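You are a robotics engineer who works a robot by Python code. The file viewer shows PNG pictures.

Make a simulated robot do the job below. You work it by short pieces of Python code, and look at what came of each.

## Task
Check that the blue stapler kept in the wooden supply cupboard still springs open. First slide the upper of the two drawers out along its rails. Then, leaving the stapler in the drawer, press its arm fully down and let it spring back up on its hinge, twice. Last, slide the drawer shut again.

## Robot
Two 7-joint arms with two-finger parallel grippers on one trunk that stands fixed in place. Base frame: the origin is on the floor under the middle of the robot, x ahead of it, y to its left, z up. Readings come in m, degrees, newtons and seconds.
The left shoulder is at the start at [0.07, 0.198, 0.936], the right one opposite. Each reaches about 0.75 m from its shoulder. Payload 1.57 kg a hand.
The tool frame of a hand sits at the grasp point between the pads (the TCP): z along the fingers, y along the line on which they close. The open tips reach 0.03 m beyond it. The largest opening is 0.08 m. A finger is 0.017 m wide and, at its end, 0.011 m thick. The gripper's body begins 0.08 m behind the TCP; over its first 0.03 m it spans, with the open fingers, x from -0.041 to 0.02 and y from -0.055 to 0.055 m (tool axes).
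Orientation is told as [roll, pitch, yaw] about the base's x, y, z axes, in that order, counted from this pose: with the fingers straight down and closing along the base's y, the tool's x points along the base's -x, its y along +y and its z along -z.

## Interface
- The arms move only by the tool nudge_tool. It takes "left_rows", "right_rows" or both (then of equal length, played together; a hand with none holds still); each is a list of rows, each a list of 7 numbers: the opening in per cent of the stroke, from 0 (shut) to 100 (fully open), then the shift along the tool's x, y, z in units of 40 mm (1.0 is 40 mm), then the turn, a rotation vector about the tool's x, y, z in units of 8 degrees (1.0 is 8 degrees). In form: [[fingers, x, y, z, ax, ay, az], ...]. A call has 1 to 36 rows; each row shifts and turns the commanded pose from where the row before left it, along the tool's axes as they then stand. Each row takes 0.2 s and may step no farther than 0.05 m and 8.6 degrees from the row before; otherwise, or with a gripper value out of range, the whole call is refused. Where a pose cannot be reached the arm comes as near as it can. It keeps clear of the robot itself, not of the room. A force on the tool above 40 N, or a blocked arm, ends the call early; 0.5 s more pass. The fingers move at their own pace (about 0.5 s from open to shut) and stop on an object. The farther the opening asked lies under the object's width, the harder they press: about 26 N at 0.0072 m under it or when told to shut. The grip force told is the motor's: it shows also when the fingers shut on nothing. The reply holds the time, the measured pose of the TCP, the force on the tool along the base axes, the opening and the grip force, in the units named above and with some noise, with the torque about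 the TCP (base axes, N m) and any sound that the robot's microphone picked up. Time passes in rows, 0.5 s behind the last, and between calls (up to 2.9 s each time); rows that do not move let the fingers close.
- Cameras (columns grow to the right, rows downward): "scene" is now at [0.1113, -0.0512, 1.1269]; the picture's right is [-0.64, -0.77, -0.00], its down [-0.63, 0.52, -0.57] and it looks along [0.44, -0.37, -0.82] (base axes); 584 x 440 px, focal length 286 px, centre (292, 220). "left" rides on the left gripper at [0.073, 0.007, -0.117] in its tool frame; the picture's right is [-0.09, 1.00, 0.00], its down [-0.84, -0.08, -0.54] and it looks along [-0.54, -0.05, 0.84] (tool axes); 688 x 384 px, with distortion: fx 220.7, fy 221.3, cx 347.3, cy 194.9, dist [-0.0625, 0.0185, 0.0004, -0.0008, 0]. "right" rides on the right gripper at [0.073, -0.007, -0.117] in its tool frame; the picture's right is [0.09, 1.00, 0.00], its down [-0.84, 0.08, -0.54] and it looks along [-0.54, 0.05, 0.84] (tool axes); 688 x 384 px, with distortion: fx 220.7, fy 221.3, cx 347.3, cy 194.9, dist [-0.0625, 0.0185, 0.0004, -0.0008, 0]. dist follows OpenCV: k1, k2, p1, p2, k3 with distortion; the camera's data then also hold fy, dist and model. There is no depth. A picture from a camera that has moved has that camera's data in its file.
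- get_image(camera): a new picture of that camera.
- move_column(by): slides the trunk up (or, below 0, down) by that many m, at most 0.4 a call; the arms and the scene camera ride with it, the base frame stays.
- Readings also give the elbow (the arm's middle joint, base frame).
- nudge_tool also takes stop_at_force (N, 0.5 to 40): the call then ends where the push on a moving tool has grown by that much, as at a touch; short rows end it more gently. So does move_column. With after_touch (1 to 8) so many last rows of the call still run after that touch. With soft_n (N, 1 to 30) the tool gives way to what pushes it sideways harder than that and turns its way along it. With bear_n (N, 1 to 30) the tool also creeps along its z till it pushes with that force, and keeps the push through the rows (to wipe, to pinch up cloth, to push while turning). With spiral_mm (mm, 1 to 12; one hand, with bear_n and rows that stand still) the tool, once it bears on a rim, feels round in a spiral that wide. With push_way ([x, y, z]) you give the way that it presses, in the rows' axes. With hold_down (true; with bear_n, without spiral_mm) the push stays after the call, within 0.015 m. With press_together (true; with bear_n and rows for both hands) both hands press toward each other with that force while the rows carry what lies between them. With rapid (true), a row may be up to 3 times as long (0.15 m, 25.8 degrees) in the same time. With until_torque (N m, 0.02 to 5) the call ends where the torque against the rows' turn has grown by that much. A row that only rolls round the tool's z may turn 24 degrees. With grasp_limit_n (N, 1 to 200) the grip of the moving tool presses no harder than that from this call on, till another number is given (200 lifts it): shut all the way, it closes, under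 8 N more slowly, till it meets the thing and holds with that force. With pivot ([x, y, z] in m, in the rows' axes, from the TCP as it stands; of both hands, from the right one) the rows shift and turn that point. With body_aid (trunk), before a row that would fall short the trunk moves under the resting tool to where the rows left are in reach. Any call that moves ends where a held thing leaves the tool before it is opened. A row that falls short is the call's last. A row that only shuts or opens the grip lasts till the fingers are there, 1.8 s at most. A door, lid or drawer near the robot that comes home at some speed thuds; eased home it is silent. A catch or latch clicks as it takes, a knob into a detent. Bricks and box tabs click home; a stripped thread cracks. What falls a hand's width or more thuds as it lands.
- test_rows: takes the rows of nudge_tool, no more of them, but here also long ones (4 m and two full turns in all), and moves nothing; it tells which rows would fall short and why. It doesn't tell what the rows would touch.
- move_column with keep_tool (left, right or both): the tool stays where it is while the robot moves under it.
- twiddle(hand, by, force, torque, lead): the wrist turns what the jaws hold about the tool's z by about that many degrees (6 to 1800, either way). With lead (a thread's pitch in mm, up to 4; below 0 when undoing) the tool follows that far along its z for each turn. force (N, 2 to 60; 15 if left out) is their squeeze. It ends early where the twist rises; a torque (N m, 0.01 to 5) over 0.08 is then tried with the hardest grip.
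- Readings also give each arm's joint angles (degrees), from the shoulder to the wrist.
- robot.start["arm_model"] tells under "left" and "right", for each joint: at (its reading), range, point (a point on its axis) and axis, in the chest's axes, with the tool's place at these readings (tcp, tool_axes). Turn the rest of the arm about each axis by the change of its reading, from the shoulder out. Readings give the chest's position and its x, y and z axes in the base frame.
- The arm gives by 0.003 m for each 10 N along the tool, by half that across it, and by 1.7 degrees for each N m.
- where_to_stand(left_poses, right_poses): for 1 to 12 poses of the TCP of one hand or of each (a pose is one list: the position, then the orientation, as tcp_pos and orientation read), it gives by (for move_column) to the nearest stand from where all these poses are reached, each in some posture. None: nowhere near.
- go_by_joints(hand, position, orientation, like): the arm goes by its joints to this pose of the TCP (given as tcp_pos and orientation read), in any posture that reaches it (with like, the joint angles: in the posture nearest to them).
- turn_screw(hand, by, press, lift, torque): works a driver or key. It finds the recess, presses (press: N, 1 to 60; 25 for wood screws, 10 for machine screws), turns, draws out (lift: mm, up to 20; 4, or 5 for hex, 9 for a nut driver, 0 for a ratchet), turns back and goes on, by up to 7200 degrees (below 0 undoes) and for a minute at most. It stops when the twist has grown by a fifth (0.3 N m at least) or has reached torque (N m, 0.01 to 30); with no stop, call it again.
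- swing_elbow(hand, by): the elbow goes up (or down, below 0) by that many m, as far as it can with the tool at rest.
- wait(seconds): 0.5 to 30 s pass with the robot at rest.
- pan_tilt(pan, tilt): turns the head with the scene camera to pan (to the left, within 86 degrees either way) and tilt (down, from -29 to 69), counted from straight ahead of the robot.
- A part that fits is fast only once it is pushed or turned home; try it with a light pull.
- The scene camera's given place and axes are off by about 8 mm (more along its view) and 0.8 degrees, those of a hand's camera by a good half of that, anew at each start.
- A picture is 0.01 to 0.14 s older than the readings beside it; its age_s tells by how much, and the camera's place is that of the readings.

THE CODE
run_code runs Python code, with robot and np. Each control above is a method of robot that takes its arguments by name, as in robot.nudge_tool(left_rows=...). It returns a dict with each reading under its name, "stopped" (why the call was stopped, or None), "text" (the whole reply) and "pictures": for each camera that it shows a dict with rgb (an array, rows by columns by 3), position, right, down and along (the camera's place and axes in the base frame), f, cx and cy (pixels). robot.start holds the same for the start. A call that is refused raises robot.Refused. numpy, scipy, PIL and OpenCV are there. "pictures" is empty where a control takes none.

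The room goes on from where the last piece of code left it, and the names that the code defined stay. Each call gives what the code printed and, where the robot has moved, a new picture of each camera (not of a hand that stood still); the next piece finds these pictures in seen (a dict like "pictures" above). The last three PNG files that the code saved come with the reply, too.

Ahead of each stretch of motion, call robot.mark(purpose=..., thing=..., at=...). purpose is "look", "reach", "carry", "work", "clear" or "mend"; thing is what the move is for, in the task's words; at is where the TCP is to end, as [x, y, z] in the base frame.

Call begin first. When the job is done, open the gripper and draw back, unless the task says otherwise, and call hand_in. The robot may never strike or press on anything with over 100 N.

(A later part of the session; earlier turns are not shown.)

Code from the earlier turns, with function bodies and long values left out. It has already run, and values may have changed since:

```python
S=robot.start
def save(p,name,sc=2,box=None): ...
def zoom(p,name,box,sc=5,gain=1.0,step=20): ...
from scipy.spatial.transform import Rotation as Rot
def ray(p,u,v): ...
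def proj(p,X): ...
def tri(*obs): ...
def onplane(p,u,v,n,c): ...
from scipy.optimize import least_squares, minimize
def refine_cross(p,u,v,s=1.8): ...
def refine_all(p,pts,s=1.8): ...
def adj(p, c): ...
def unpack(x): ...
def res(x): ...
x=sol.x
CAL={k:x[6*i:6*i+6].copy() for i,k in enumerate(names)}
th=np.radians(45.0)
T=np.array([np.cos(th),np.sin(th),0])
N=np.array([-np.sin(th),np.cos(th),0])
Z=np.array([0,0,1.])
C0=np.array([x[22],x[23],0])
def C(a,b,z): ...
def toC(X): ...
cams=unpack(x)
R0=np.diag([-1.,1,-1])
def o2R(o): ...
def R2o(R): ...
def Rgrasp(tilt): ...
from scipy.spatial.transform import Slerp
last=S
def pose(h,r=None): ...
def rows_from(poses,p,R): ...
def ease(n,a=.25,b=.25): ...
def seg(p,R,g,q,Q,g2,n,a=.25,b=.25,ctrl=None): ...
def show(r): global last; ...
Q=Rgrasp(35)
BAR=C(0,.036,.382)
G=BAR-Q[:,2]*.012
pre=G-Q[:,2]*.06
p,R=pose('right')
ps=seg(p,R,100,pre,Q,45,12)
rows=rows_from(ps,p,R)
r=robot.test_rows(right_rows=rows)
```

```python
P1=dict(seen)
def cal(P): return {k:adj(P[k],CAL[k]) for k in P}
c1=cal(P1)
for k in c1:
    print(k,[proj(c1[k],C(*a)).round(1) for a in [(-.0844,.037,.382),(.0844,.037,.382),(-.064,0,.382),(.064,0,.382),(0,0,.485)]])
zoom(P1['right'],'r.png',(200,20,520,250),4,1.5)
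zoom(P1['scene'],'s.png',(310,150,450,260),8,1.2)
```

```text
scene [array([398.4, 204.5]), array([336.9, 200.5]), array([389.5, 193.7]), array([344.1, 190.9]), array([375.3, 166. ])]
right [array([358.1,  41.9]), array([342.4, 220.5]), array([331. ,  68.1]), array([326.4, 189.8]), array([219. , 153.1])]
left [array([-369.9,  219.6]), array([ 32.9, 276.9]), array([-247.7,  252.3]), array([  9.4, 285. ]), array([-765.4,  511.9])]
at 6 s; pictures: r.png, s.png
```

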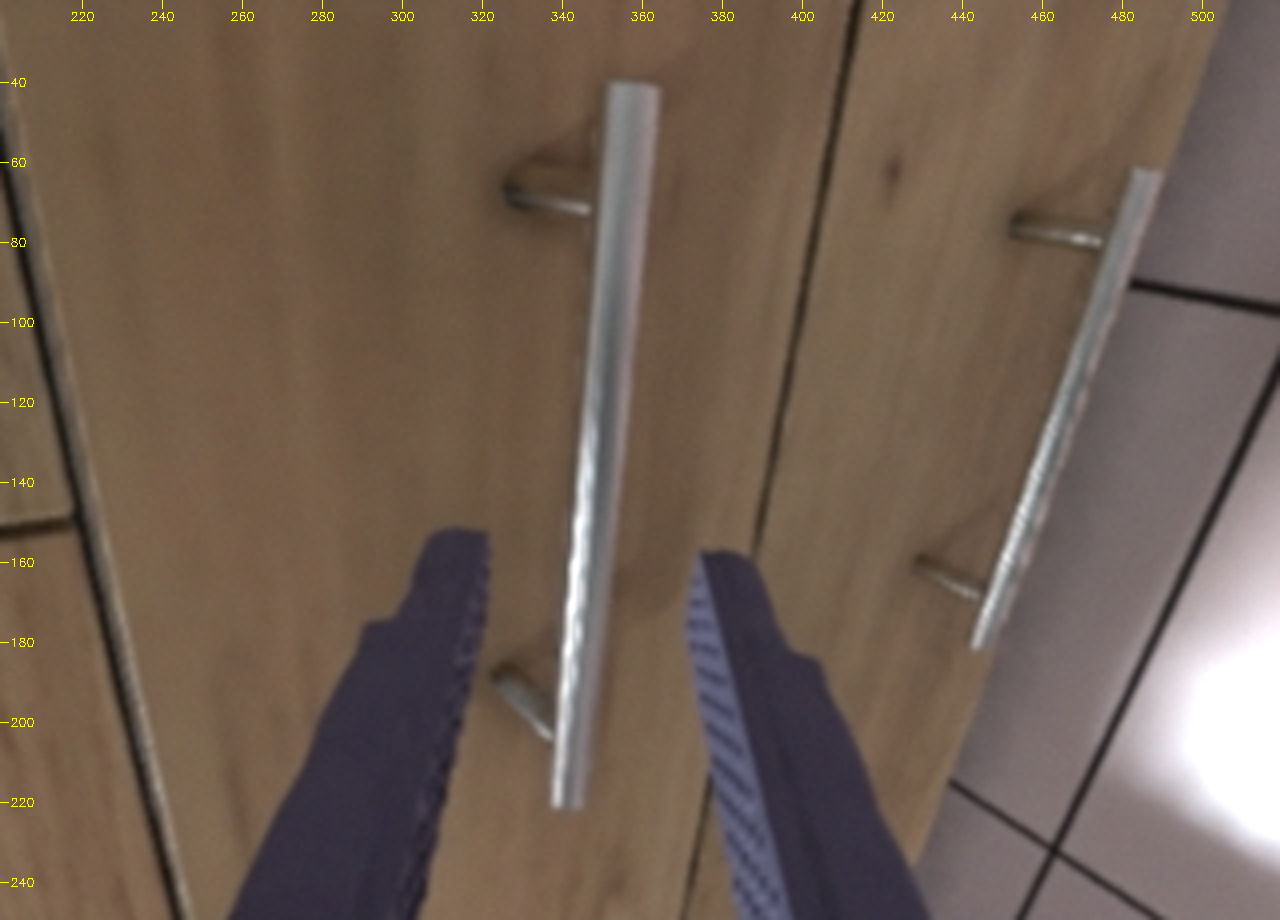

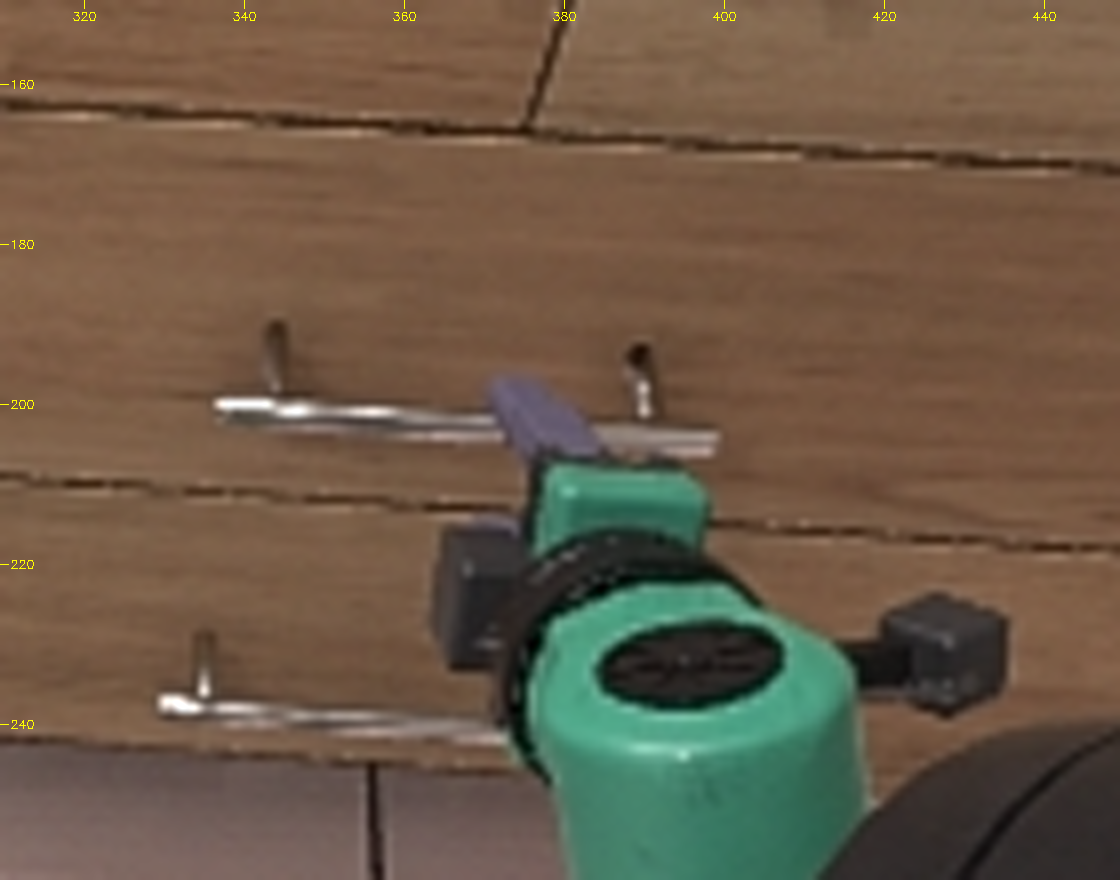

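```python
p,R=pose('right');BAR=C(0,.037,.3825);G=BAR-Q[:,2]*.012
ps=seg(p,R,45,G,Q,38,5,.2,.5)+[(G,Q,0)]
show(robot.nudge_tool(right_rows=rows_from(ps,p,R)))
print(toC(last['right_tcp_pos']))
```

```text
clock: 7.3
left_tcp_pos: [0.2652, -0.0445, 0.448]
left_orientation: [0.2, 0.3, 0.0]
left_ft_force: [0.5, -0.2, 0.5]
left_torque: [0.0, -0.01, -0.02]
left_opening: 0.0801
left_finger_force: 0.1
left_joint angles: [20.7, 11.5, -75.3, 117.5, 24.5, -110.2, 83.2]
left_elbow: [0.1682, 0.2244, 0.5861]
right_tcp_pos: [0.3401, -0.5262, 0.3882]
right_orientation: [-55.0, 0.1, 45.1]
right_ft_force: [0.7, -0.7, -0.4]
right_torque: [0.01, -0.03, -0.05]
right_opening: 0.0118
right_finger_force: 25.8
right_joint angles: [-40.7, 42.5, 2.7, 90.5, -38.6, -34.2, 18.7]
right_elbow: [-0.0303, -0.3712, 0.6584]
right joints allow a turn about the tool's z of: [190.0, -230.0]
trunk travel left (down, up): [-0.389, 0.551]
chest position: [0.0011, -0.0013, 0.816]
chest axes: [[1.0, 0.0001, -0.0011], [-0.0001, 1.0, 0.0015], [0.0011, -0.0015, 1.0]]
head pan, tilt: [-39.8, 55.0]
[0.0011 0.0453 0.3882]
at 7 s; pictures: scene, right
```

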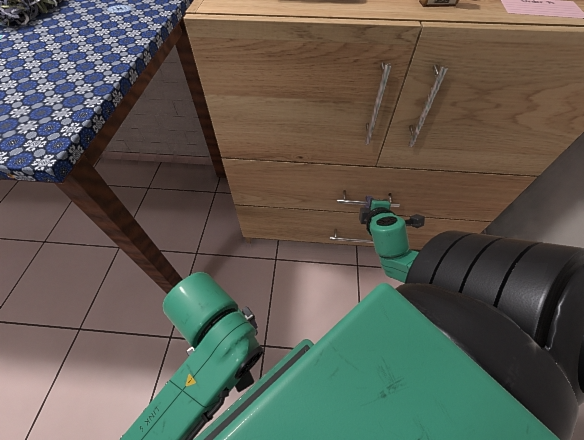

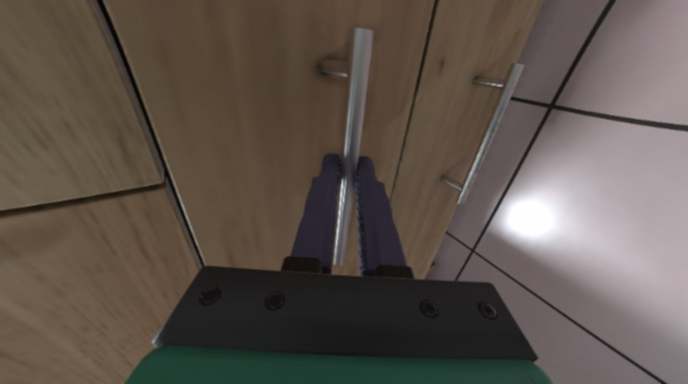

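```python
p,R=pose('right');G0=p.copy();RG=R.copy()
E=p+N*.24
robot.mark(purpose='work',thing='upper drawer',at=[float(a) for a in E])
ps=seg(p,R,0,E,R,0,18,.3,.3)
show(robot.nudge_tool(right_rows=rows_from(ps,p,R),soft_n=8))
print(toC(last['right_tcp_pos']))
```

```text
clock: 11.0
left_tcp_pos: [0.2648, -0.0442, 0.4481]
left_orientation: [0.2, 0.2, -0.1]
left_ft_force: [-0.1, 0.5, -0.2]
left_torque: [0.0, -0.02, 0.02]
left_opening: 0.0801
left_finger_force: 0.0
left_joint angles: [20.6, 11.5, -75.3, 117.5, 24.5, -110.2, 83.2]
left_elbow: [0.1645, 0.2277, 0.5832]
right_tcp_pos: [0.1796, -0.3677, 0.3896]
right_orientation: [-55.1, -0.1, 45.5]
right_ft_force: [5.6, -2.2, 0.4]
right_torque: [0.04, -0.18, 0.14]
right_opening: 0.0118
right_finger_force: 26.0
right_joint angles: [-66.4, -11.0, 18.3, 110.8, -107.2, -14.8, 44.2]
right_elbow: [-0.1465, -0.1588, 0.6926]
right hand out of reach, approached as far as the arm can: row 16 (row 16: the arm would meet the robot's body; short by 0.007 m and 0.0 degrees)
right joints allow a turn about the tool's z of: [130.0, 0.0]
trunk travel left (down, up): [-0.389, 0.551]
chest position: [0.0007, -0.0007, 0.8158]
chest axes: [[1.0, 0.0, -0.0007], [0.0, 1.0, 0.0008], [0.0007, -0.0008, 1.0]]
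head pan, tilt: [-39.8, 55.0]
[-0.0003  0.2709  0.3896]
at 11 s; pictures: scene, right
```

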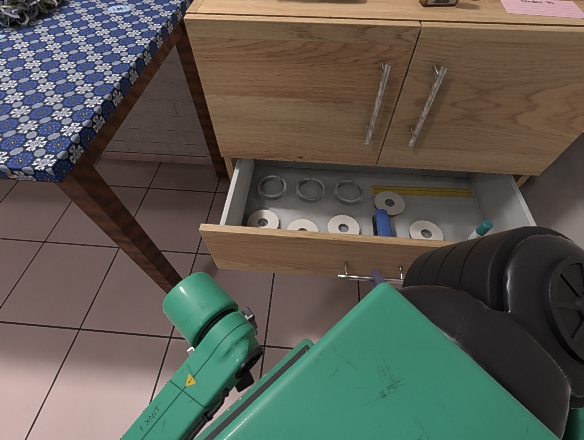

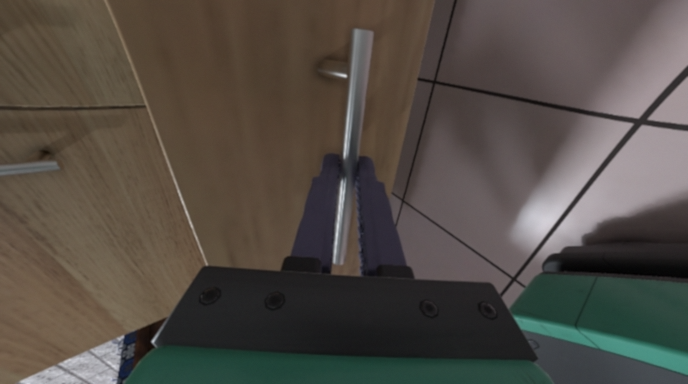

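```python
P2=dict(seen)
def grab(k,n=4):
    ps=[robot.get_image(camera=k)['pictures'][k] for _ in range(n)]
    q=dict(ps[-1]);q['rgb']=np.mean([a['rgb'] for a in ps],0)
    for f in ('position','right','down','along'): q[f]=np.mean([a[f] for a in ps],0)
    return q
P2['scene']=grab('scene',6);P2['left']=grab('left',2)
c2=cal(P2)
zoom(P2['scene'],'s.png',(190,130,560,300),4,1.3)
zoom(P2['scene'],'s2.png',(350,180,420,250),14,1.4,10)
save(P2['left'],'l.png',2)
for nm,u,v,z in [('st far',382,209,.36),('st far',382,209,.34),('st near',385,236,.36),('front top L',200,230,.485),('front top L in',202,224,.485),('tape',389,203,.33),('tape',343,227,.33),('tape',426,232,.33)]:
    print(nm,toC(onplane(c2['scene'],u,v,Z,z)))
print(toC(c2['scene']['position']))
```

```text
st far [-0.0449  0.0394  0.36  ]
st far [-0.0515  0.0237  0.34  ]
st near [-0.0444  0.1291  0.36  ]
front top L [0.3934 0.2282 0.485 ]
front top L in [0.3932 0.2124 0.485 ]
tape [-0.0778 -0.0087  0.33  ]
tape [0.061  0.0895 0.33  ]
tape [-0.1695  0.0868  0.33  ]
[0.1659 0.545  1.0041]
at 11 s; pictures: s.png, s2.png, l.png
```

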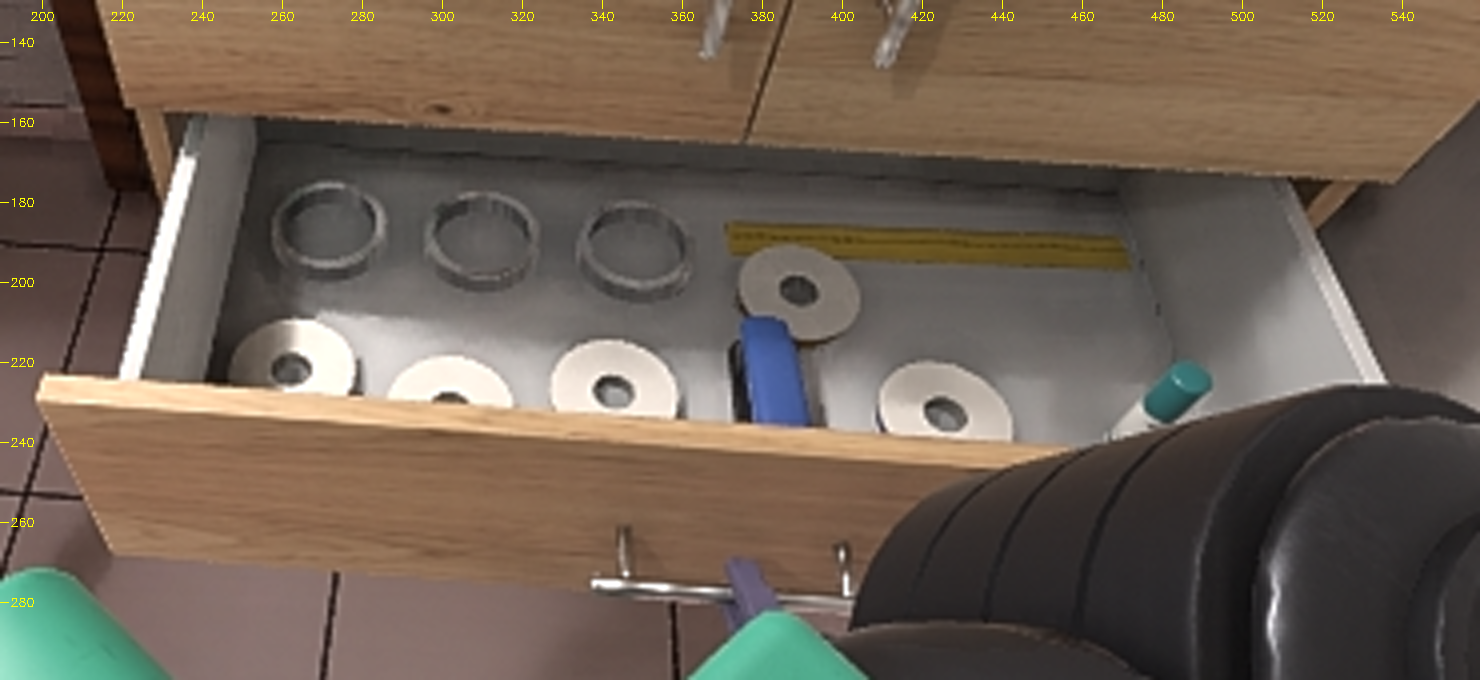

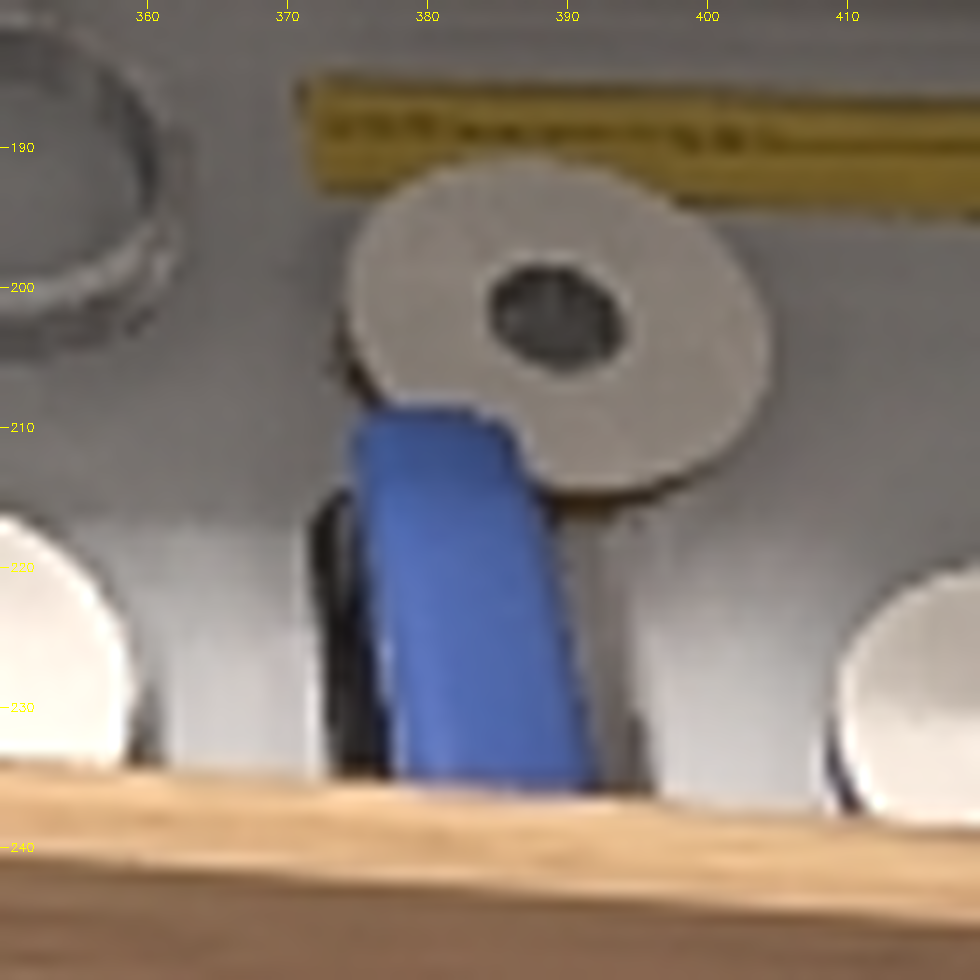

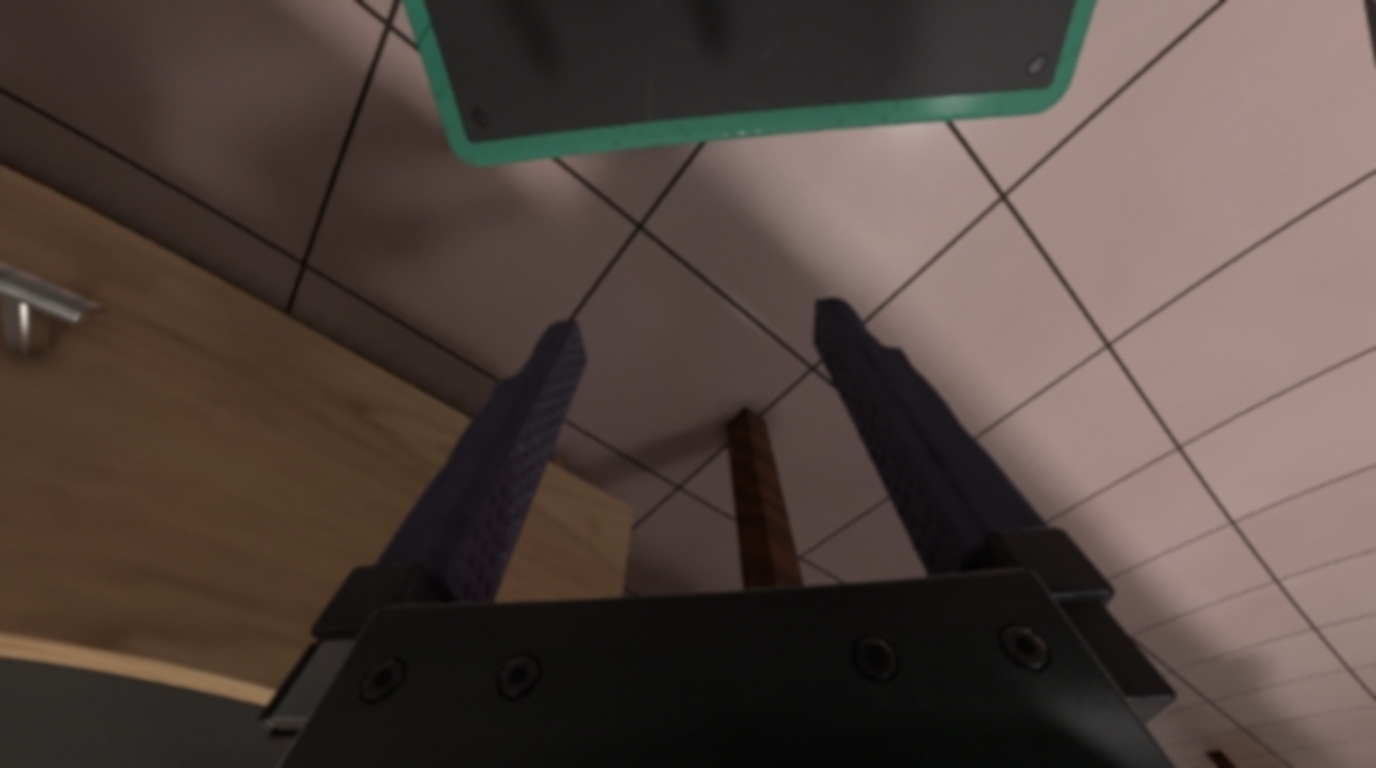

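```python
p,R=pose('right')
for d in (.04,.07,.1):
    ps=seg(p,R,0,p+N*d,R,0,8)
    print(d,robot.test_rows(right_rows=rows_from(ps,p,R))['text'])
for nm,u,v,z in [('back',254,165,.31),('back',468,176,.31),('back',254,165,.30),('back',468,176,.30),('back',254,165,.32),('back',468,176,.32)]:
    print(nm,toC(onplane(c2['scene'],u,v,Z,z)))
AM=S['arm_model']
def fk(h,q,r=None):
    r=r or last;m=AM[h];Rm=np.eye(3);t=np.zeros(3);pts=[]
    for i in range(7):
        a=np.array(m['axis'][i]);c=np.array(m['point'][i]);pts.append(Rm@c+t)
        Ri=Rot.from_rotvec(a/np.linalg.norm(a)*np.radians(q[i]-m['at'][i])).as_matrix()
        t=Rm@(c-Ri@c)+t;Rm=Rm@Ri
    ch=np.array(r['chest position']);A=np.array(r['chest axes']).T
    return ch+A@(Rm@np.array(m['tcp'])+t),A@Rm@np.array(m['tool_axes']).T,[ch+A@a for a in pts]
a,b,c=fk('right',last['right_joint angles']);print(a,p,R2o(b));print(np.array(c))
```

```text
0.04 right hand would fall short: row 2, 3, 4, 5, 6, 7 (row 2: the arm would meet the robot's body; short by 0.005 m and 0.0 degrees; another posture of the arm reaches the last pose; with body_aid the robot looks for a place from which the rows are in reach)
0.07 right hand would fall short: row 2, 3, 4, 5, 6, 7, 8 (row 2: the arm would meet the robot's body; short by 0.009 m and 0.0 degrees; another posture of the arm reaches the last pose; with body_aid the robot looks for a place from which the rows are in reach)
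0.1 right hand would fall short: row 1, 2, 3, 4, 5, 6, 7, 8 (row 1: the arm would meet the robot's body; short by 0.004 m and 0.0 degrees; another posture of the arm reaches the last pose; with body_aid the robot looks for a place from which the rows are in reach)
back [ 0.357  -0.1536  0.31  ]
back [-0.3579 -0.1623  0.31  ]
back [ 0.3597 -0.1636  0.3   ]
back [-0.3654 -0.1725  0.3   ]
back [ 0.3542 -0.1435  0.32  ]
back [-0.3504 -0.1521  0.32  ]
[ 0.1794 -0.3676  0.39  ] [ 0.1796 -0.3677  0.3896] [-55.3592  -0.0815  45.4256]
[[ 0.0696 -0.1331  0.8161]
 [ 0.0696 -0.1979  0.8162]
 [ 0.0022 -0.1836  0.7867]
 [-0.1461 -0.1589  0.693 ]
 [-0.1093 -0.1895  0.6104]
 [ 0.0563 -0.2465  0.5094]
 [ 0.0885 -0.2782  0.4781]]
at 11 s; pictures: scene
```

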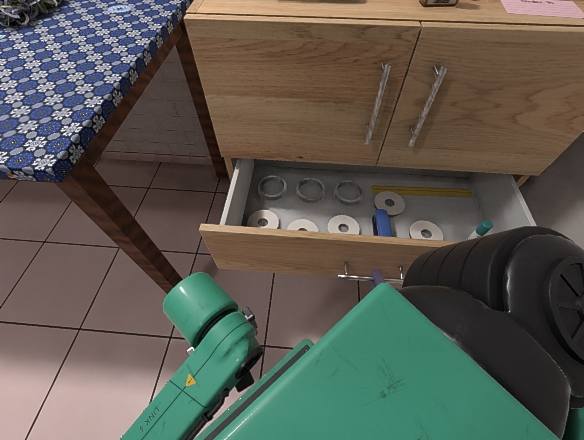

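```python
def ik(h,p,R,q0,fix=None,lim=True,r=None):
    rg=np.array(AM[h]['range'],float)
    def f(q):
        a,b,c=fk(h,q,r)
        e=list((a-p)*1000)+list(np.degrees(Rot.from_matrix(b@R.T).as_rotvec())*3)+list((q-q0)*.002)
        if fix: e.append((q[fix[0]]-fix[1]))
        return e
    q0=np.array(q0,float)
    s=least_squares(f,np.clip(q0,rg[:,0]+.01,rg[:,1]-.01),bounds=(rg[:,0],rg[:,1])) if lim else least_squares(f,q0)
    return s.x,np.linalg.norm(s.fun[:6])
for d in (0,.08):
    q=np.array(last['right_joint angles'])
    for j2 in range(-10,75,10):
        q,e=ik('right',p+N*d,R,q,(1,j2),lim=False);print(d,q.round(0),round(e,2),fk('right',q)[2][3])
```

```text
0 [ -67.  -10.   17.  111. -105.  -16.   42.] 0.0 [-0.147  -0.1628  0.6934]
0 [-69.  -0.  11. 110. -93. -25.  38.] 0.0 [-0.1533 -0.2031  0.7   ]
0 [-70.  10.   5. 110. -86. -34.  38.] 0.0 [-0.152  -0.2437  0.7065]
0 [-71.  20.  -1. 110. -80. -43.  40.] 0.0 [-0.143  -0.2832  0.7125]
0 [-71.  30.  -6. 111. -75. -51.  43.] 0.0 [-0.1268 -0.3204  0.7179]
0 [-70.  40. -12. 111. -69. -59.  46.] 0.0 [-0.1037 -0.3542  0.7225]
0 [-67.  50. -19. 112. -64. -67.  51.] 0.0 [-0.0742 -0.3835  0.7262]
0 [-61.  60. -30. 112. -58. -75.  56.] 0.0 [-0.0384 -0.4075  0.7288]
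0 [-46.  70. -50. 113. -50. -83.  62.] 0.0 [ 0.0063 -0.4255  0.7302]
0.08 [ -79.  -10.    9.  112. -124.  -26.   63.] 0.0 [-0.1673 -0.159   0.7415]
0.08 [ -79.   -0.    2.  110. -110.  -35.   55.] 0.0 [-0.1702 -0.1991  0.7407]
0.08 [ -78.   10.   -4.  110. -100.  -45.   51.] 0.0 [-0.1659 -0.2394  0.7385]
0.08 [-77.  20. -11. 109. -91. -54.  50.] 0.0 [-0.1542 -0.2786  0.7348]
0.08 [-74.  30. -18. 109. -84. -63.  50.] 0.0 [-0.1351 -0.3155  0.7297]
0.08 [-69.  40. -27. 110. -77. -72.  52.] 0.0 [-0.1084 -0.349   0.7229]
0.08 [-62.  50. -39. 110. -69. -81.  56.] 0.0 [-0.0731 -0.3782  0.7144]
0.08 [-45.  60. -61. 111. -59. -92.  61.] 0.0 [-0.0233 -0.4023  0.7029]
0.08 [ -12.   66.  -99.  113.  -47. -103.   70.] 1.67 [ 0.0384 -0.4142  0.6918]
at 11 s; pictures: none, as the robot has not moved
```

```python
for dz in (.03,.05,.07,.09):
    p2=p-Z*dz
    ps=seg(p,R,0,p2,R,0,6,0,0)+seg(p2,R,0,p2+N*.1,R,0,10,0,0)
    print('dz',dz,robot.test_rows(right_rows=rows_from(ps,p,R))['text'])
bar=p+R[:,2]*.012
for tl in (25,15,50):
    Q2=Rgrasp(tl);ps=seg(p,R,0,bar+N*.08-Q2[:,2]*.012,Q2,0,10,0,0)
    print('tilt',tl,robot.test_rows(right_rows=rows_from(ps,p,R))['text'])
for dz in (.05,.07):
  for d in (0,.08):
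    q=np.array(last['right_joint angles'])
    for j2 in range(-10,55,15):
        q,e=ik('right',p+N*d-Z*dz,R,q,(1,j2),lim=False);print(dz,d,q.round(0),round(e,2),fk('right',q)[2][3])
  print('closed',ik('right',G0-Z*dz,RG,[-40.7, 42.5, 2.7, 90.5, -38.6, -34.2, 18.7]))
```

```text
dz 0.03 right hand would fall short: row 10, 11, 12, 13, 14, 15, 16 (row 10: the arm would meet the robot's body; short by 0.01 m and 0.0 degrees; another posture of the arm reaches the last pose; with body_aid the robot looks for a place from which the rows are in reach)
dz 0.05 right hand would fall short: row 12, 13, 14, 15, 16 (row 12: the arm would meet the robot's body; short by 0.004 m and 0.0 degrees; another posture of the arm reaches the last pose; with body_aid the robot looks for a place from which the rows are in reach)
dz 0.07 every row is in reach
dz 0.09 every row is in reach
tilt 25 right hand would fall short: row 1, 2, 3, 4, 5, 6, 7, 8, 9, 10 (row 1: the arm would meet the robot's body; short by 0.008 m and 1.0 degrees; another posture of the arm reaches the last pose; with body_aid the robot looks for a place from which the rows are in reach)
tilt 15 right hand would fall short: row 1, 2, 3, 4, 5, 6, 7, 8, 9, 10 (row 1: the arm would meet the robot's body; short by 0.008 m and 2.0 degrees; another posture of the arm reaches the last pose; with body_aid the robot looks for a place from which the rows are in reach)
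tilt 50 right hand would fall short: row 1, 2, 3, 4, 5, 6, 7, 8, 9, 10 (row 1: the arm would meet the robot's body; short by 0.008 m and 1.0 degrees; another posture of the arm reaches the last pose; with body_aid the robot looks for a place from which the rows are in reach)
0.05 0 [ -58.  -10.   22.   99. -126.  -14.   62.] 0.0 [-0.1281 -0.1648  0.6644]
0.05 0 [ -61.    5.    8.   97. -100.  -29.   48.] 0.0 [-0.1348 -0.2236  0.672 ]
0.05 0 [-62.  20.  -4.  97. -85. -43.  47.] 0.0 [-0.1242 -0.2817  0.6796]
0.05 0 [-59.  35. -16.  97. -74. -55.  51.] 0.0 [-0.0963 -0.3349  0.6861]
0.05 0 [-52.  50. -33.  98. -62. -68.  57.] 0.0 [-0.0509 -0.3796  0.691 ]
0.05 0.08 [ -69.  -10.   12.   99. -131.  -27.   70.] 0.0 [-0.1516 -0.1602  0.7028]
0.05 0.08 [ -69.    5.   -1.   96. -108.  -41.   58.] 0.0 [-0.1529 -0.2192  0.7009]
0.05 0.08 [-66.  20. -14.  96. -92. -54.  55.] 0.0 [-0.1368 -0.2771  0.6964]
0.05 0.08 [-60.  35. -30.  96. -78. -68.  56.] 0.0 [-0.1022 -0.33    0.6887]
0.05 0.08 [-44.  50. -56.  97. -62. -84.  62.] 0.0 [-0.042  -0.3746  0.6764]
closed (array([-30.0064,  36.6659,  -1.7576,  73.7981, -52.9946, -27.1421,  28.3663]), np.float64(0.0001607221229087293))
0.07 0 [ -55.  -10.   24.   95. -135.  -14.   71.] 0.0 [-0.1192 -0.1656  0.6533]
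0.07 0 [ -58.    5.    8.   91. -104.  -29.   53.] 0.0 [-0.1257 -0.2237  0.66  ]
0.07 0 [-58.  20.  -5.  91. -87. -43.  51.] 0.0 [-0.1149 -0.281   0.667 ]
0.07 0 [-55.  35. -20.  91. -74. -56.  54.] 0.0 [-0.0863 -0.3336  0.673 ]
0.07 0 [-45.  50. -40.  92. -61. -69.  60.] 0.0 [-0.0382 -0.3779  0.6775]
0.07 0.08 [ -65.  -10.   13.   94. -135.  -28.   73.] 0.0 [-0.1435 -0.1608  0.688 ]
0.07 0.08 [ -65.    5.   -1.   91. -110.  -41.   61.] 0.0 [-0.1445 -0.2192  0.6861]
0.07 0.08 [-62.  20. -16.  90. -93. -55.  57.] 0.0 [-0.1278 -0.2763  0.6817]
0.07 0.08 [-55.  35. -34.  90. -77. -69.  59.] 0.0 [-0.0914 -0.3286  0.674 ]
0.07 0.08 [-34.  50. -66.  92. -58. -86.  66.] 0.0 [-0.0223 -0.3731  0.6609]
closed (array([-26.0866,  36.3294,  -4.6205,  66.5755, -60.4683, -25.3748,  36.728 ]), np.float64(0.00027606631246993333))
at 11 s; pictures: scene
```

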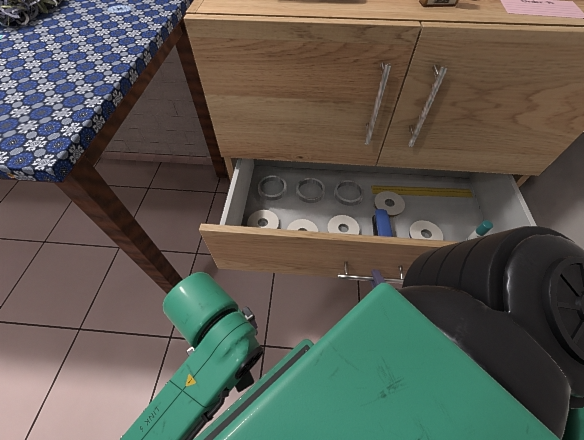

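```python
E=G0+N*.305
robot.mark(purpose='work',thing='upper drawer',at=[float(a) for a in E])
show(robot.move_column(by=0.08,keep_tool='right'))
p,R=pose('right');print(toC(p))
E=p+N*(.305-(p-G0)@N)
rows=rows_from(seg(p,R,0,E,R,0,16,0,0),p,R)
r=robot.test_rows(right_rows=rows);print(r['text'])
if 'every row' in r['text'] and not last['stopped'] and np.linalg.norm(last['right_ft_force'])<15:
    show(robot.nudge_tool(right_rows=rows,stop_at_force=14));print(toC(last['right_tcp_pos']))
```

```text
clock: 12.7
left_tcp_pos: [0.2673, -0.0448, 0.527]
left_orientation: [0.2, 0.2, 0.0]
left_ft_force: [0.3, 1.0, -0.6]
left_torque: [0.0, -0.01, 0.03]
left_opening: 0.0801
left_finger_force: 0.0
left_joint angles: [20.6, 11.5, -75.2, 117.5, 24.4, -110.2, 83.2]
left_elbow: [0.1663, 0.2232, 0.6643]
right_tcp_pos: [0.1796, -0.3676, 0.3896]
right_orientation: [-55.3, 0.1, 45.2]
right_ft_force: [3.9, -1.5, 0.8]
right_torque: [-0.03, -0.16, -0.04]
right_opening: 0.0119
right_finger_force: 25.5
right_joint angles: [-55.2, -0.3, 13.3, 88.8, -115.1, -24.8, 59.1]
right_elbow: [-0.1195, -0.2044, 0.7316]
trunk travel left (down, up): [-0.469, 0.471]
chest position: [-0.0002, -0.0004, 0.8959]
chest axes: [[1.0, 0.0, -0.0007], [0.0, 1.0, 0.0008], [0.0007, -0.0008, 1.0]]
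head pan, tilt: [-39.8, 55.0]
[-0.0003  0.2709  0.3896]
every row is in reach
clock: 16.3
left_tcp_pos: [0.2673, -0.0449, 0.5271]
left_orientation: [0.2, 0.2, -0.1]
left_ft_force: [0.5, -1.0, -0.1]
left_torque: [0.0, 0.0, 0.02]
left_opening: 0.0801
left_finger_force: 0.0
left_joint angles: [20.6, 11.5, -75.2, 117.5, 24.5, -110.3, 83.2]
left_elbow: [0.1663, 0.2232, 0.6643]
right_tcp_pos: [0.1232, -0.312, 0.3902]
right_orientation: [-55.2, -0.2, 45.3]
right_ft_force: [6.7, -0.4, 0.6]
right_torque: [0.06, -0.18, -0.01]
right_opening: 0.0119
right_finger_force: 26.2
right_joint angles: [-63.5, -1.2, 4.7, 88.7, -120.5, -36.0, 66.1]
right_elbow: [-0.1417, -0.1969, 0.7605]
right joints allow a turn about the tool's z of: [110.0, -70.0]
trunk travel left (down, up): [-0.469, 0.471]
chest position: [-0.0001, -0.0005, 0.8955]
chest axes: [[1.0, 0.0, -0.0008], [0.0, 1.0, 0.0009], [0.0008, -0.0009, 1.0]]
head pan, tilt: [-39.8, 55.0]
[-0.0008  0.3501  0.3902]
at 16 s; pictures: scene, right, left
```

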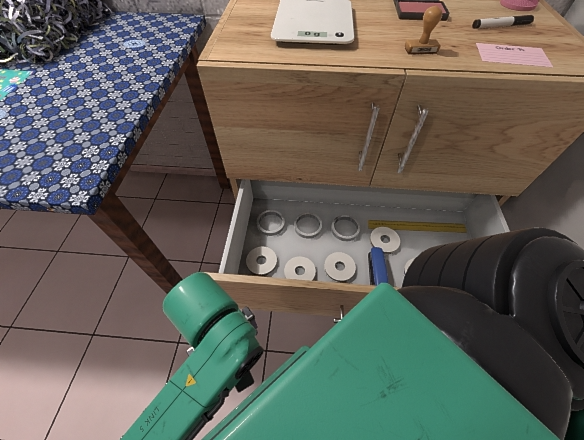

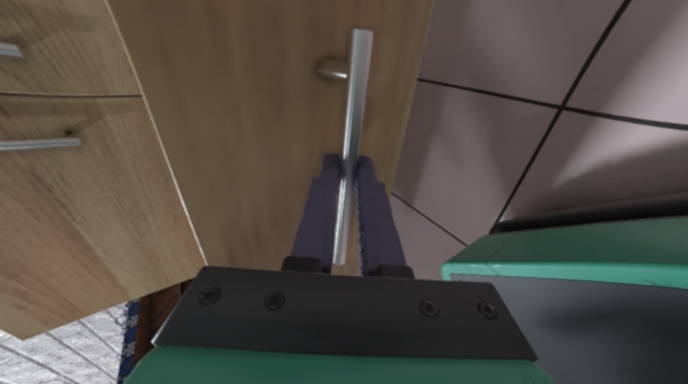

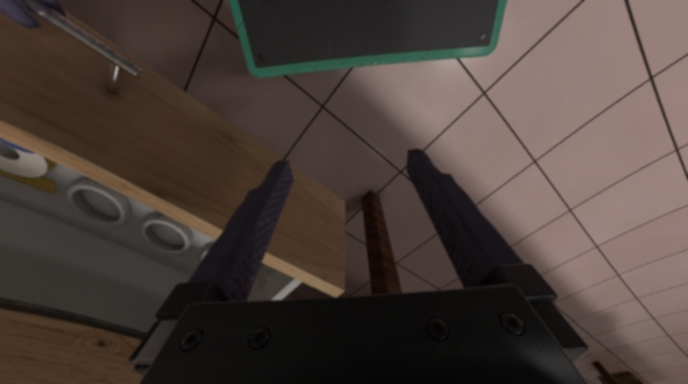

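```python
GOUT,ROUT=pose('right')
P3={'scene':grab('scene',6),'left':grab('left',6)};c3=cal(P3)
zoom(P3['scene'],'s.png',(180,160,540,320),4,1.3)
zoom(P3['scene'],'s2.png',(345,220,415,295),14,1.4,10)
zoom(P3['left'],'l.png',(0,110,140,240),8,1.8,10)
```

```text
at 16 s; pictures: s.png, s2.png, l.png
```

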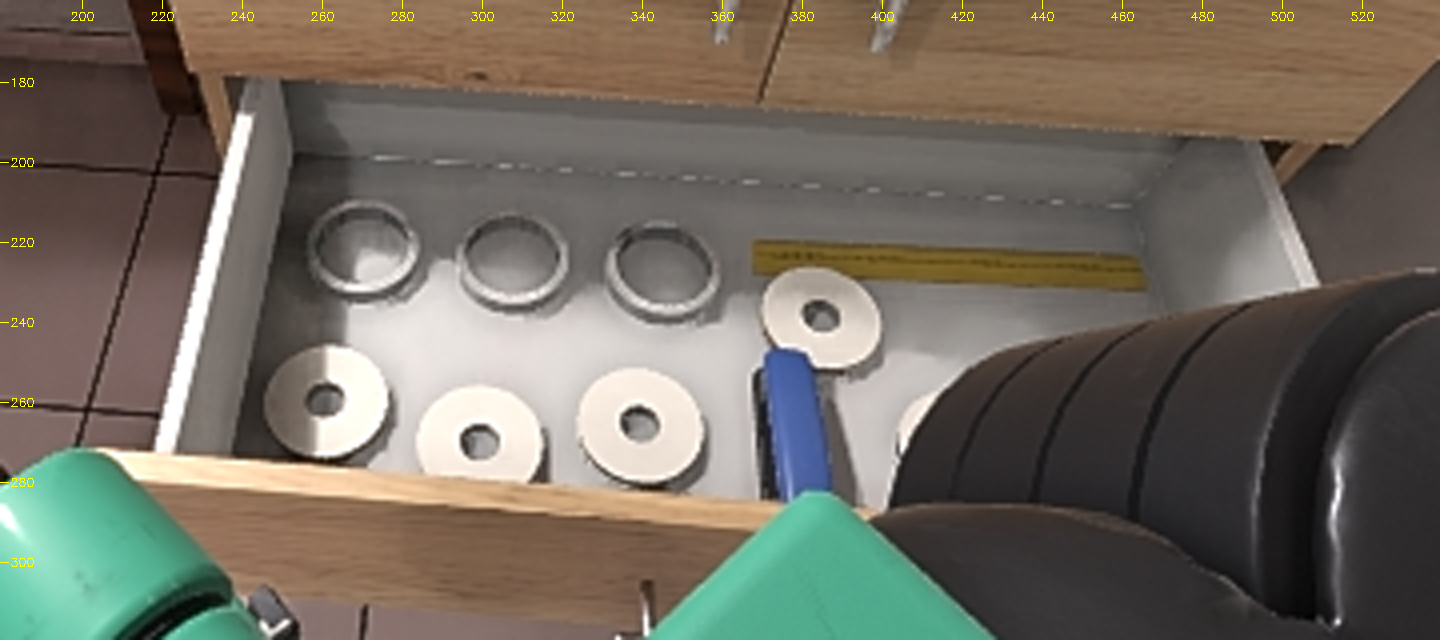

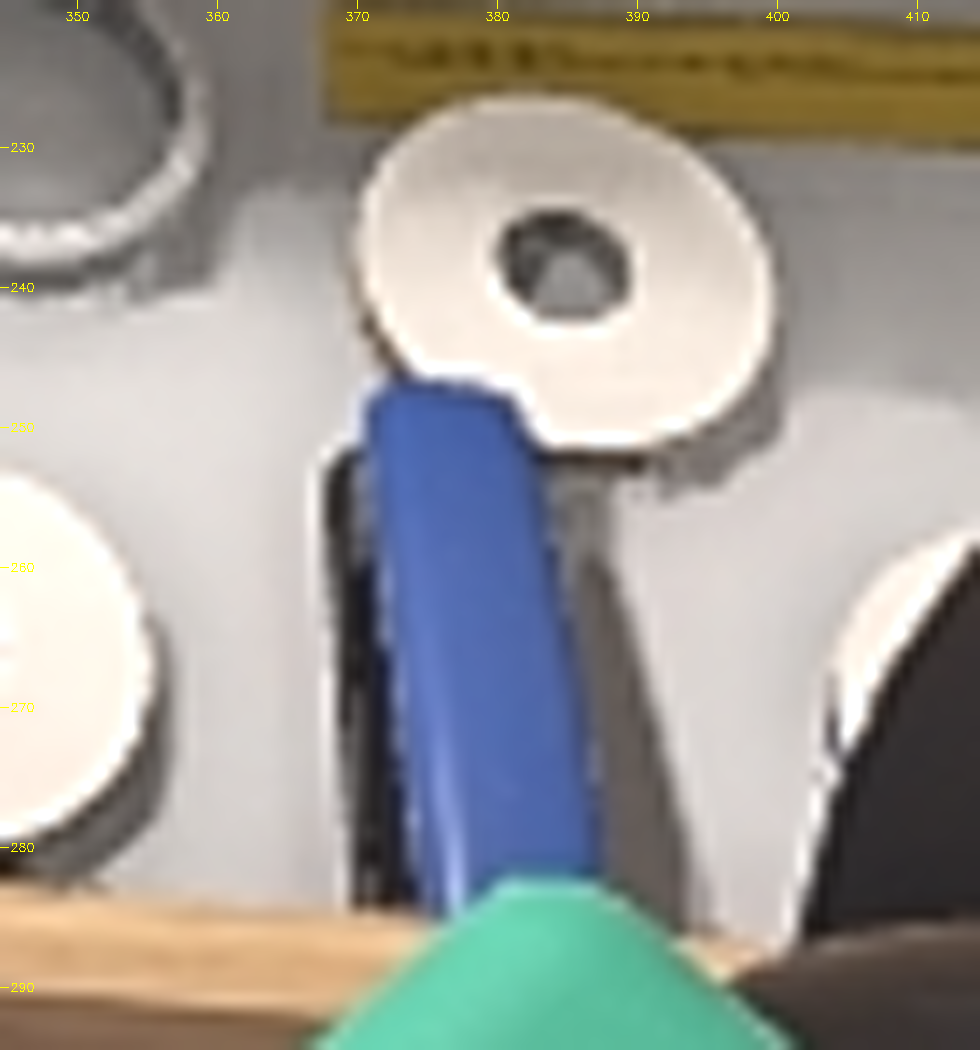

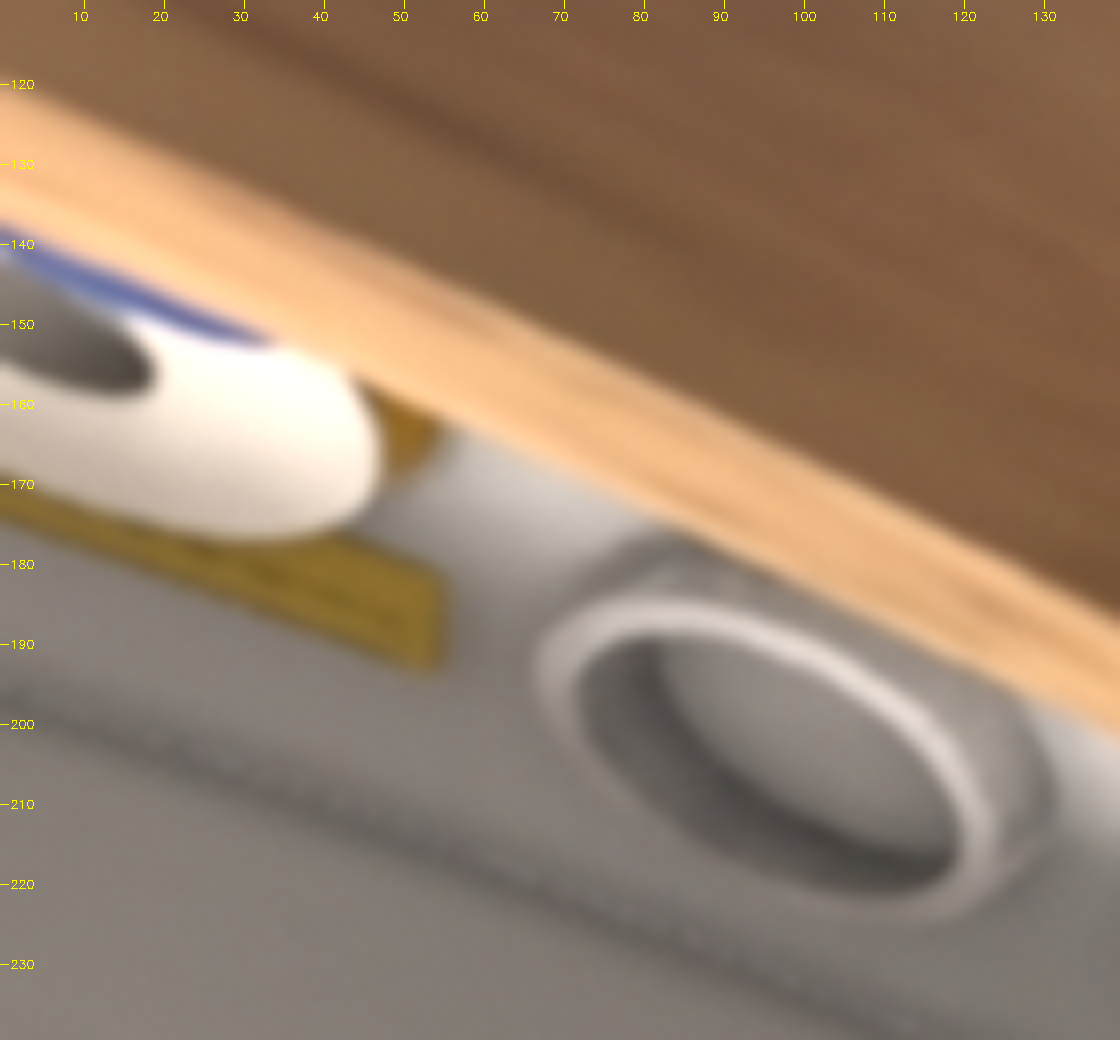

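```python
c2s=dict(c2['scene']);c2s['position']=c2s['position']+N*(.3501-.2709)
def t3(*o):
    X,e=tri(*o);return toC(X),e
print('ruler corner',t3((c3['scene'],367.7,219.3),(c3['left'],55,194)),t3((c3['scene'],367.7,219.3),(c2s,371,185)))
print('ruler corner2',t3((c3['scene'],367.7,228.3),(c3['left'],56,182)))
print('ring',t3((c3['scene'],345,226.3),(c3['left'],96,203.5)))
print('tape hole',t3((c3['scene'],384.7,238.4),(c2s,389.2,202.2)))
print('nose',t3((c3['scene'],376,246.7),(c2s,380.5,208.7)),t3((c3['scene'],376,246.7),(c3['left'],15,148.5)))
for z in (.35,.36,.37):
    print(z,[toC(onplane(c3['scene'],u,v,Z,z)) for u,v in [(376,246.7),(371.3,256),(383.5,256),(373.7,280),(387.5,280)]])
print('base',[toC(onplane(c3['scene'],u,v,Z,.31)) for u,v in [(367.3,253),(369.7,284)]])
```

```text
ruler corner (array([-0.0366, -0.0211,  0.3037]), [0.0017, 0.0017]) (array([-0.0348, -0.0132,  0.313 ]), [0.0007, 0.0007])
ruler corner2 (array([-0.0333,  0.0181,  0.3081]), [0.0015, 0.0015])
ring (array([0.0405, 0.0298, 0.3249]), [0.0012, 0.0012])
tape hole (array([-0.0791,  0.066 ,  0.3284]), [0.0002, 0.0002])
nose (array([-0.0428,  0.1125,  0.3532]), [0.0001, 0.0001]) (array([-0.0435,  0.1089,  0.3485]), [0.001, 0.001])
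0.35 [array([-0.0436,  0.1106,  0.35  ]), array([-0.0277,  0.1427,  0.35  ]), array([-0.0626,  0.1397,  0.35  ]), array([-0.0289,  0.2162,  0.35  ]), array([-0.0664,  0.213 ,  0.35  ])]
0.36 [array([-0.0408,  0.1165,  0.36  ]), array([-0.025 ,  0.1482,  0.36  ]), array([-0.0595,  0.1452,  0.36  ]), array([-0.0262,  0.2207,  0.36  ]), array([-0.0632,  0.2175,  0.36  ])]
0.37 [array([-0.0379,  0.1224,  0.37  ]), array([-0.0224,  0.1536,  0.37  ]), array([-0.0564,  0.1507,  0.37  ]), array([-0.0236,  0.2252,  0.37  ]), array([-0.06  ,  0.2221,  0.37  ])]
base [array([-0.0268,  0.1114,  0.31  ]), array([-0.0272,  0.2115,  0.31  ])]
at 16 s; pictures: none, as the robot has not moved
```

```python
from scipy.interpolate import CubicSpline, PchipInterpolator
OUT=.305
def handpts(g):
    o=g/100*.04;P=[]
    for s in (-1,1):
        for z in np.linspace(-.08,.03,23):
            tk=.011 if z>0.005 else .02
            for xx in (-.0085,.0085):
                P+=[(xx,s*o,z),(xx,s*(o+tk),z)]
    for xx in (-.041,.02):
        for y in np.linspace(-.06,.06,7):
            for z in (-.08,-.11,-.14): P.append((xx,y,z))
    for a in (-.02,.02):
        for b in (-.022,.022):
            for c in (-.025,.012): P.append((.078+a,-.007+b,-.122+c))
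    return np.array(P)
def clear(p,R,g,out=OUT):
    X=handpts(g)@R.T+p;d=X-C0;t,n,z=d@T,d@N,d[:,2]
    box=lambda n0,n1,z0,z1: np.hypot(np.maximum(0,np.maximum(n0-n,n-n1)),np.maximum(0,np.maximum(z0-z,z-z1))).min()
    bar=(np.sqrt((n-out-.037)**2+(z-.383)**2+np.maximum(0,abs(t)-.085)**2)-.006).min()
    return np.array([box(out-.019,out,.285,.486),bar,box(-.4,.045,.485,.8)])
def Rt(tilt,yaw=0): return Rot.from_euler('z',yaw,degrees=True).as_matrix()@Rgrasp(tilt)
def spline(W,n,a=.2,b=.2):
    # W rows: t,n,z,tilt,yaw,grip
    W=np.array(W,float);d=np.sqrt((np.diff(W[:,:3],axis=0)**2).sum(1)+((np.diff(W[:,3:5],axis=0)*.003)**2).sum(1));s=np.r_[0,np.cumsum(d)]/d.sum()
    f=PchipInterpolator(s,W);return [(C(*w[:3]),Rt(w[3],w[4]),float(np.clip(w[5],0,100))) for w in f(ease(n,a,b))]
def check(ps,p,R):
    rows=rows_from(ps,p,R);cl=np.array([clear(*a) for a in ps])
    A=np.array(rows);print('min clear',cl.min(0),cl.argmin(0),'max step',np.linalg.norm(A[:,1:4],axis=1).max()*.04,np.linalg.norm(A[:,4:],axis=1).max()*8)
    tx=robot.test_rows(right_rows=rows)['text'];print(tx);return rows,'every row' in tx
p,R=pose('right');a0=toC(p)
for tt,tl in [(-.03,50),(-.03,70),(-.03,90),(-.08,50),(-.08,70),(-.08,90),(-.13,70),(-.13,90)]:
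    W=[[*a0,35,0,40],[-.005,.372,.412,36,0,40],[tt*.6,.36,.485,(35+tl)/2,0,30],[tt,.305,.54,tl,0,10],[(tt-.042)/2,.2,.525,(tl+90*2)/3,0,0],[-.042,.14,.45,90,0,0]]
    ps=[(p,R,40)]+spline(W,20);print(tt,tl);check(ps,p,R)
```

```text
-0.03 50
min clear [0.005  0.0087 0.035 ] [ 0  0 20] max step 0.02985297785009745 6.13310627538147
every row is in reach
-0.03 70
min clear [0.005  0.0087 0.035 ] [ 0  2 20] max step 0.027530101707354215 6.016864518696902
right hand would fall short: row 11 (row 11: joint 4 at its end (1 is at the shoulder); short by 0.021 m and 5.0 degrees; another posture of the arm reaches the last pose; with body_aid the robot looks for a place from which the rows are in reach)
-0.03 90
min clear [0.005  0.0085 0.035 ] [ 0  2 20] max step 0.03174706674424454 9.000061290344973
every row is in reach
-0.08 50
min clear [0.005  0.0087 0.035 ] [ 0  0 20] max step 0.031807941156992266 6.311267220078185
every row is in reach
-0.08 70
min clear [0.005  0.0086 0.035 ] [ 0  2 20] max step 0.028964051867487794 5.671450263021463
every row is in reach
-0.08 90
min clear [0.005  0.0083 0.035 ] [ 0  2 20] max step 0.03279413121212906 9.044136543381654
right hand would fall short: row 14, 15, 16, 17, 18, 19, 20, 21 (row 14: joint 2, 7 at its end (1 is at the shoulder); short by 0.034 m and 0.0 degrees; another posture of the arm reaches the last pose; with body_aid the robot looks for a place from which the rows are in reach)
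-0.13 70
min clear [0.005  0.0083 0.035 ] [ 0  2 20] max step 0.03224560482049352 5.237568104775506
right hand would fall short: row 15, 16, 17, 18, 19, 21 (row 15: joint 2, 7 at its end (1 is at the shoulder); short by 0.005 m and 1.0 degrees; another posture of the arm reaches the last pose; with body_aid the robot looks for a place from which the rows are in reach)
-0.13 90
min clear [0.005  0.0079 0.035 ] [ 0  2 20] max step 0.0360846862269783 9.20675644211024
right hand would fall short: row 14, 15, 16, 17, 18, 19, 20, 21 (row 14: joint 1, 2, 7 at its end (1 is at the shoulder); short by 0.031 m and 0.0 degrees; another posture of the arm reaches the last pose; with body_aid the robot looks for a place from which the rows are in reach)
at 16 s; pictures: scene
```

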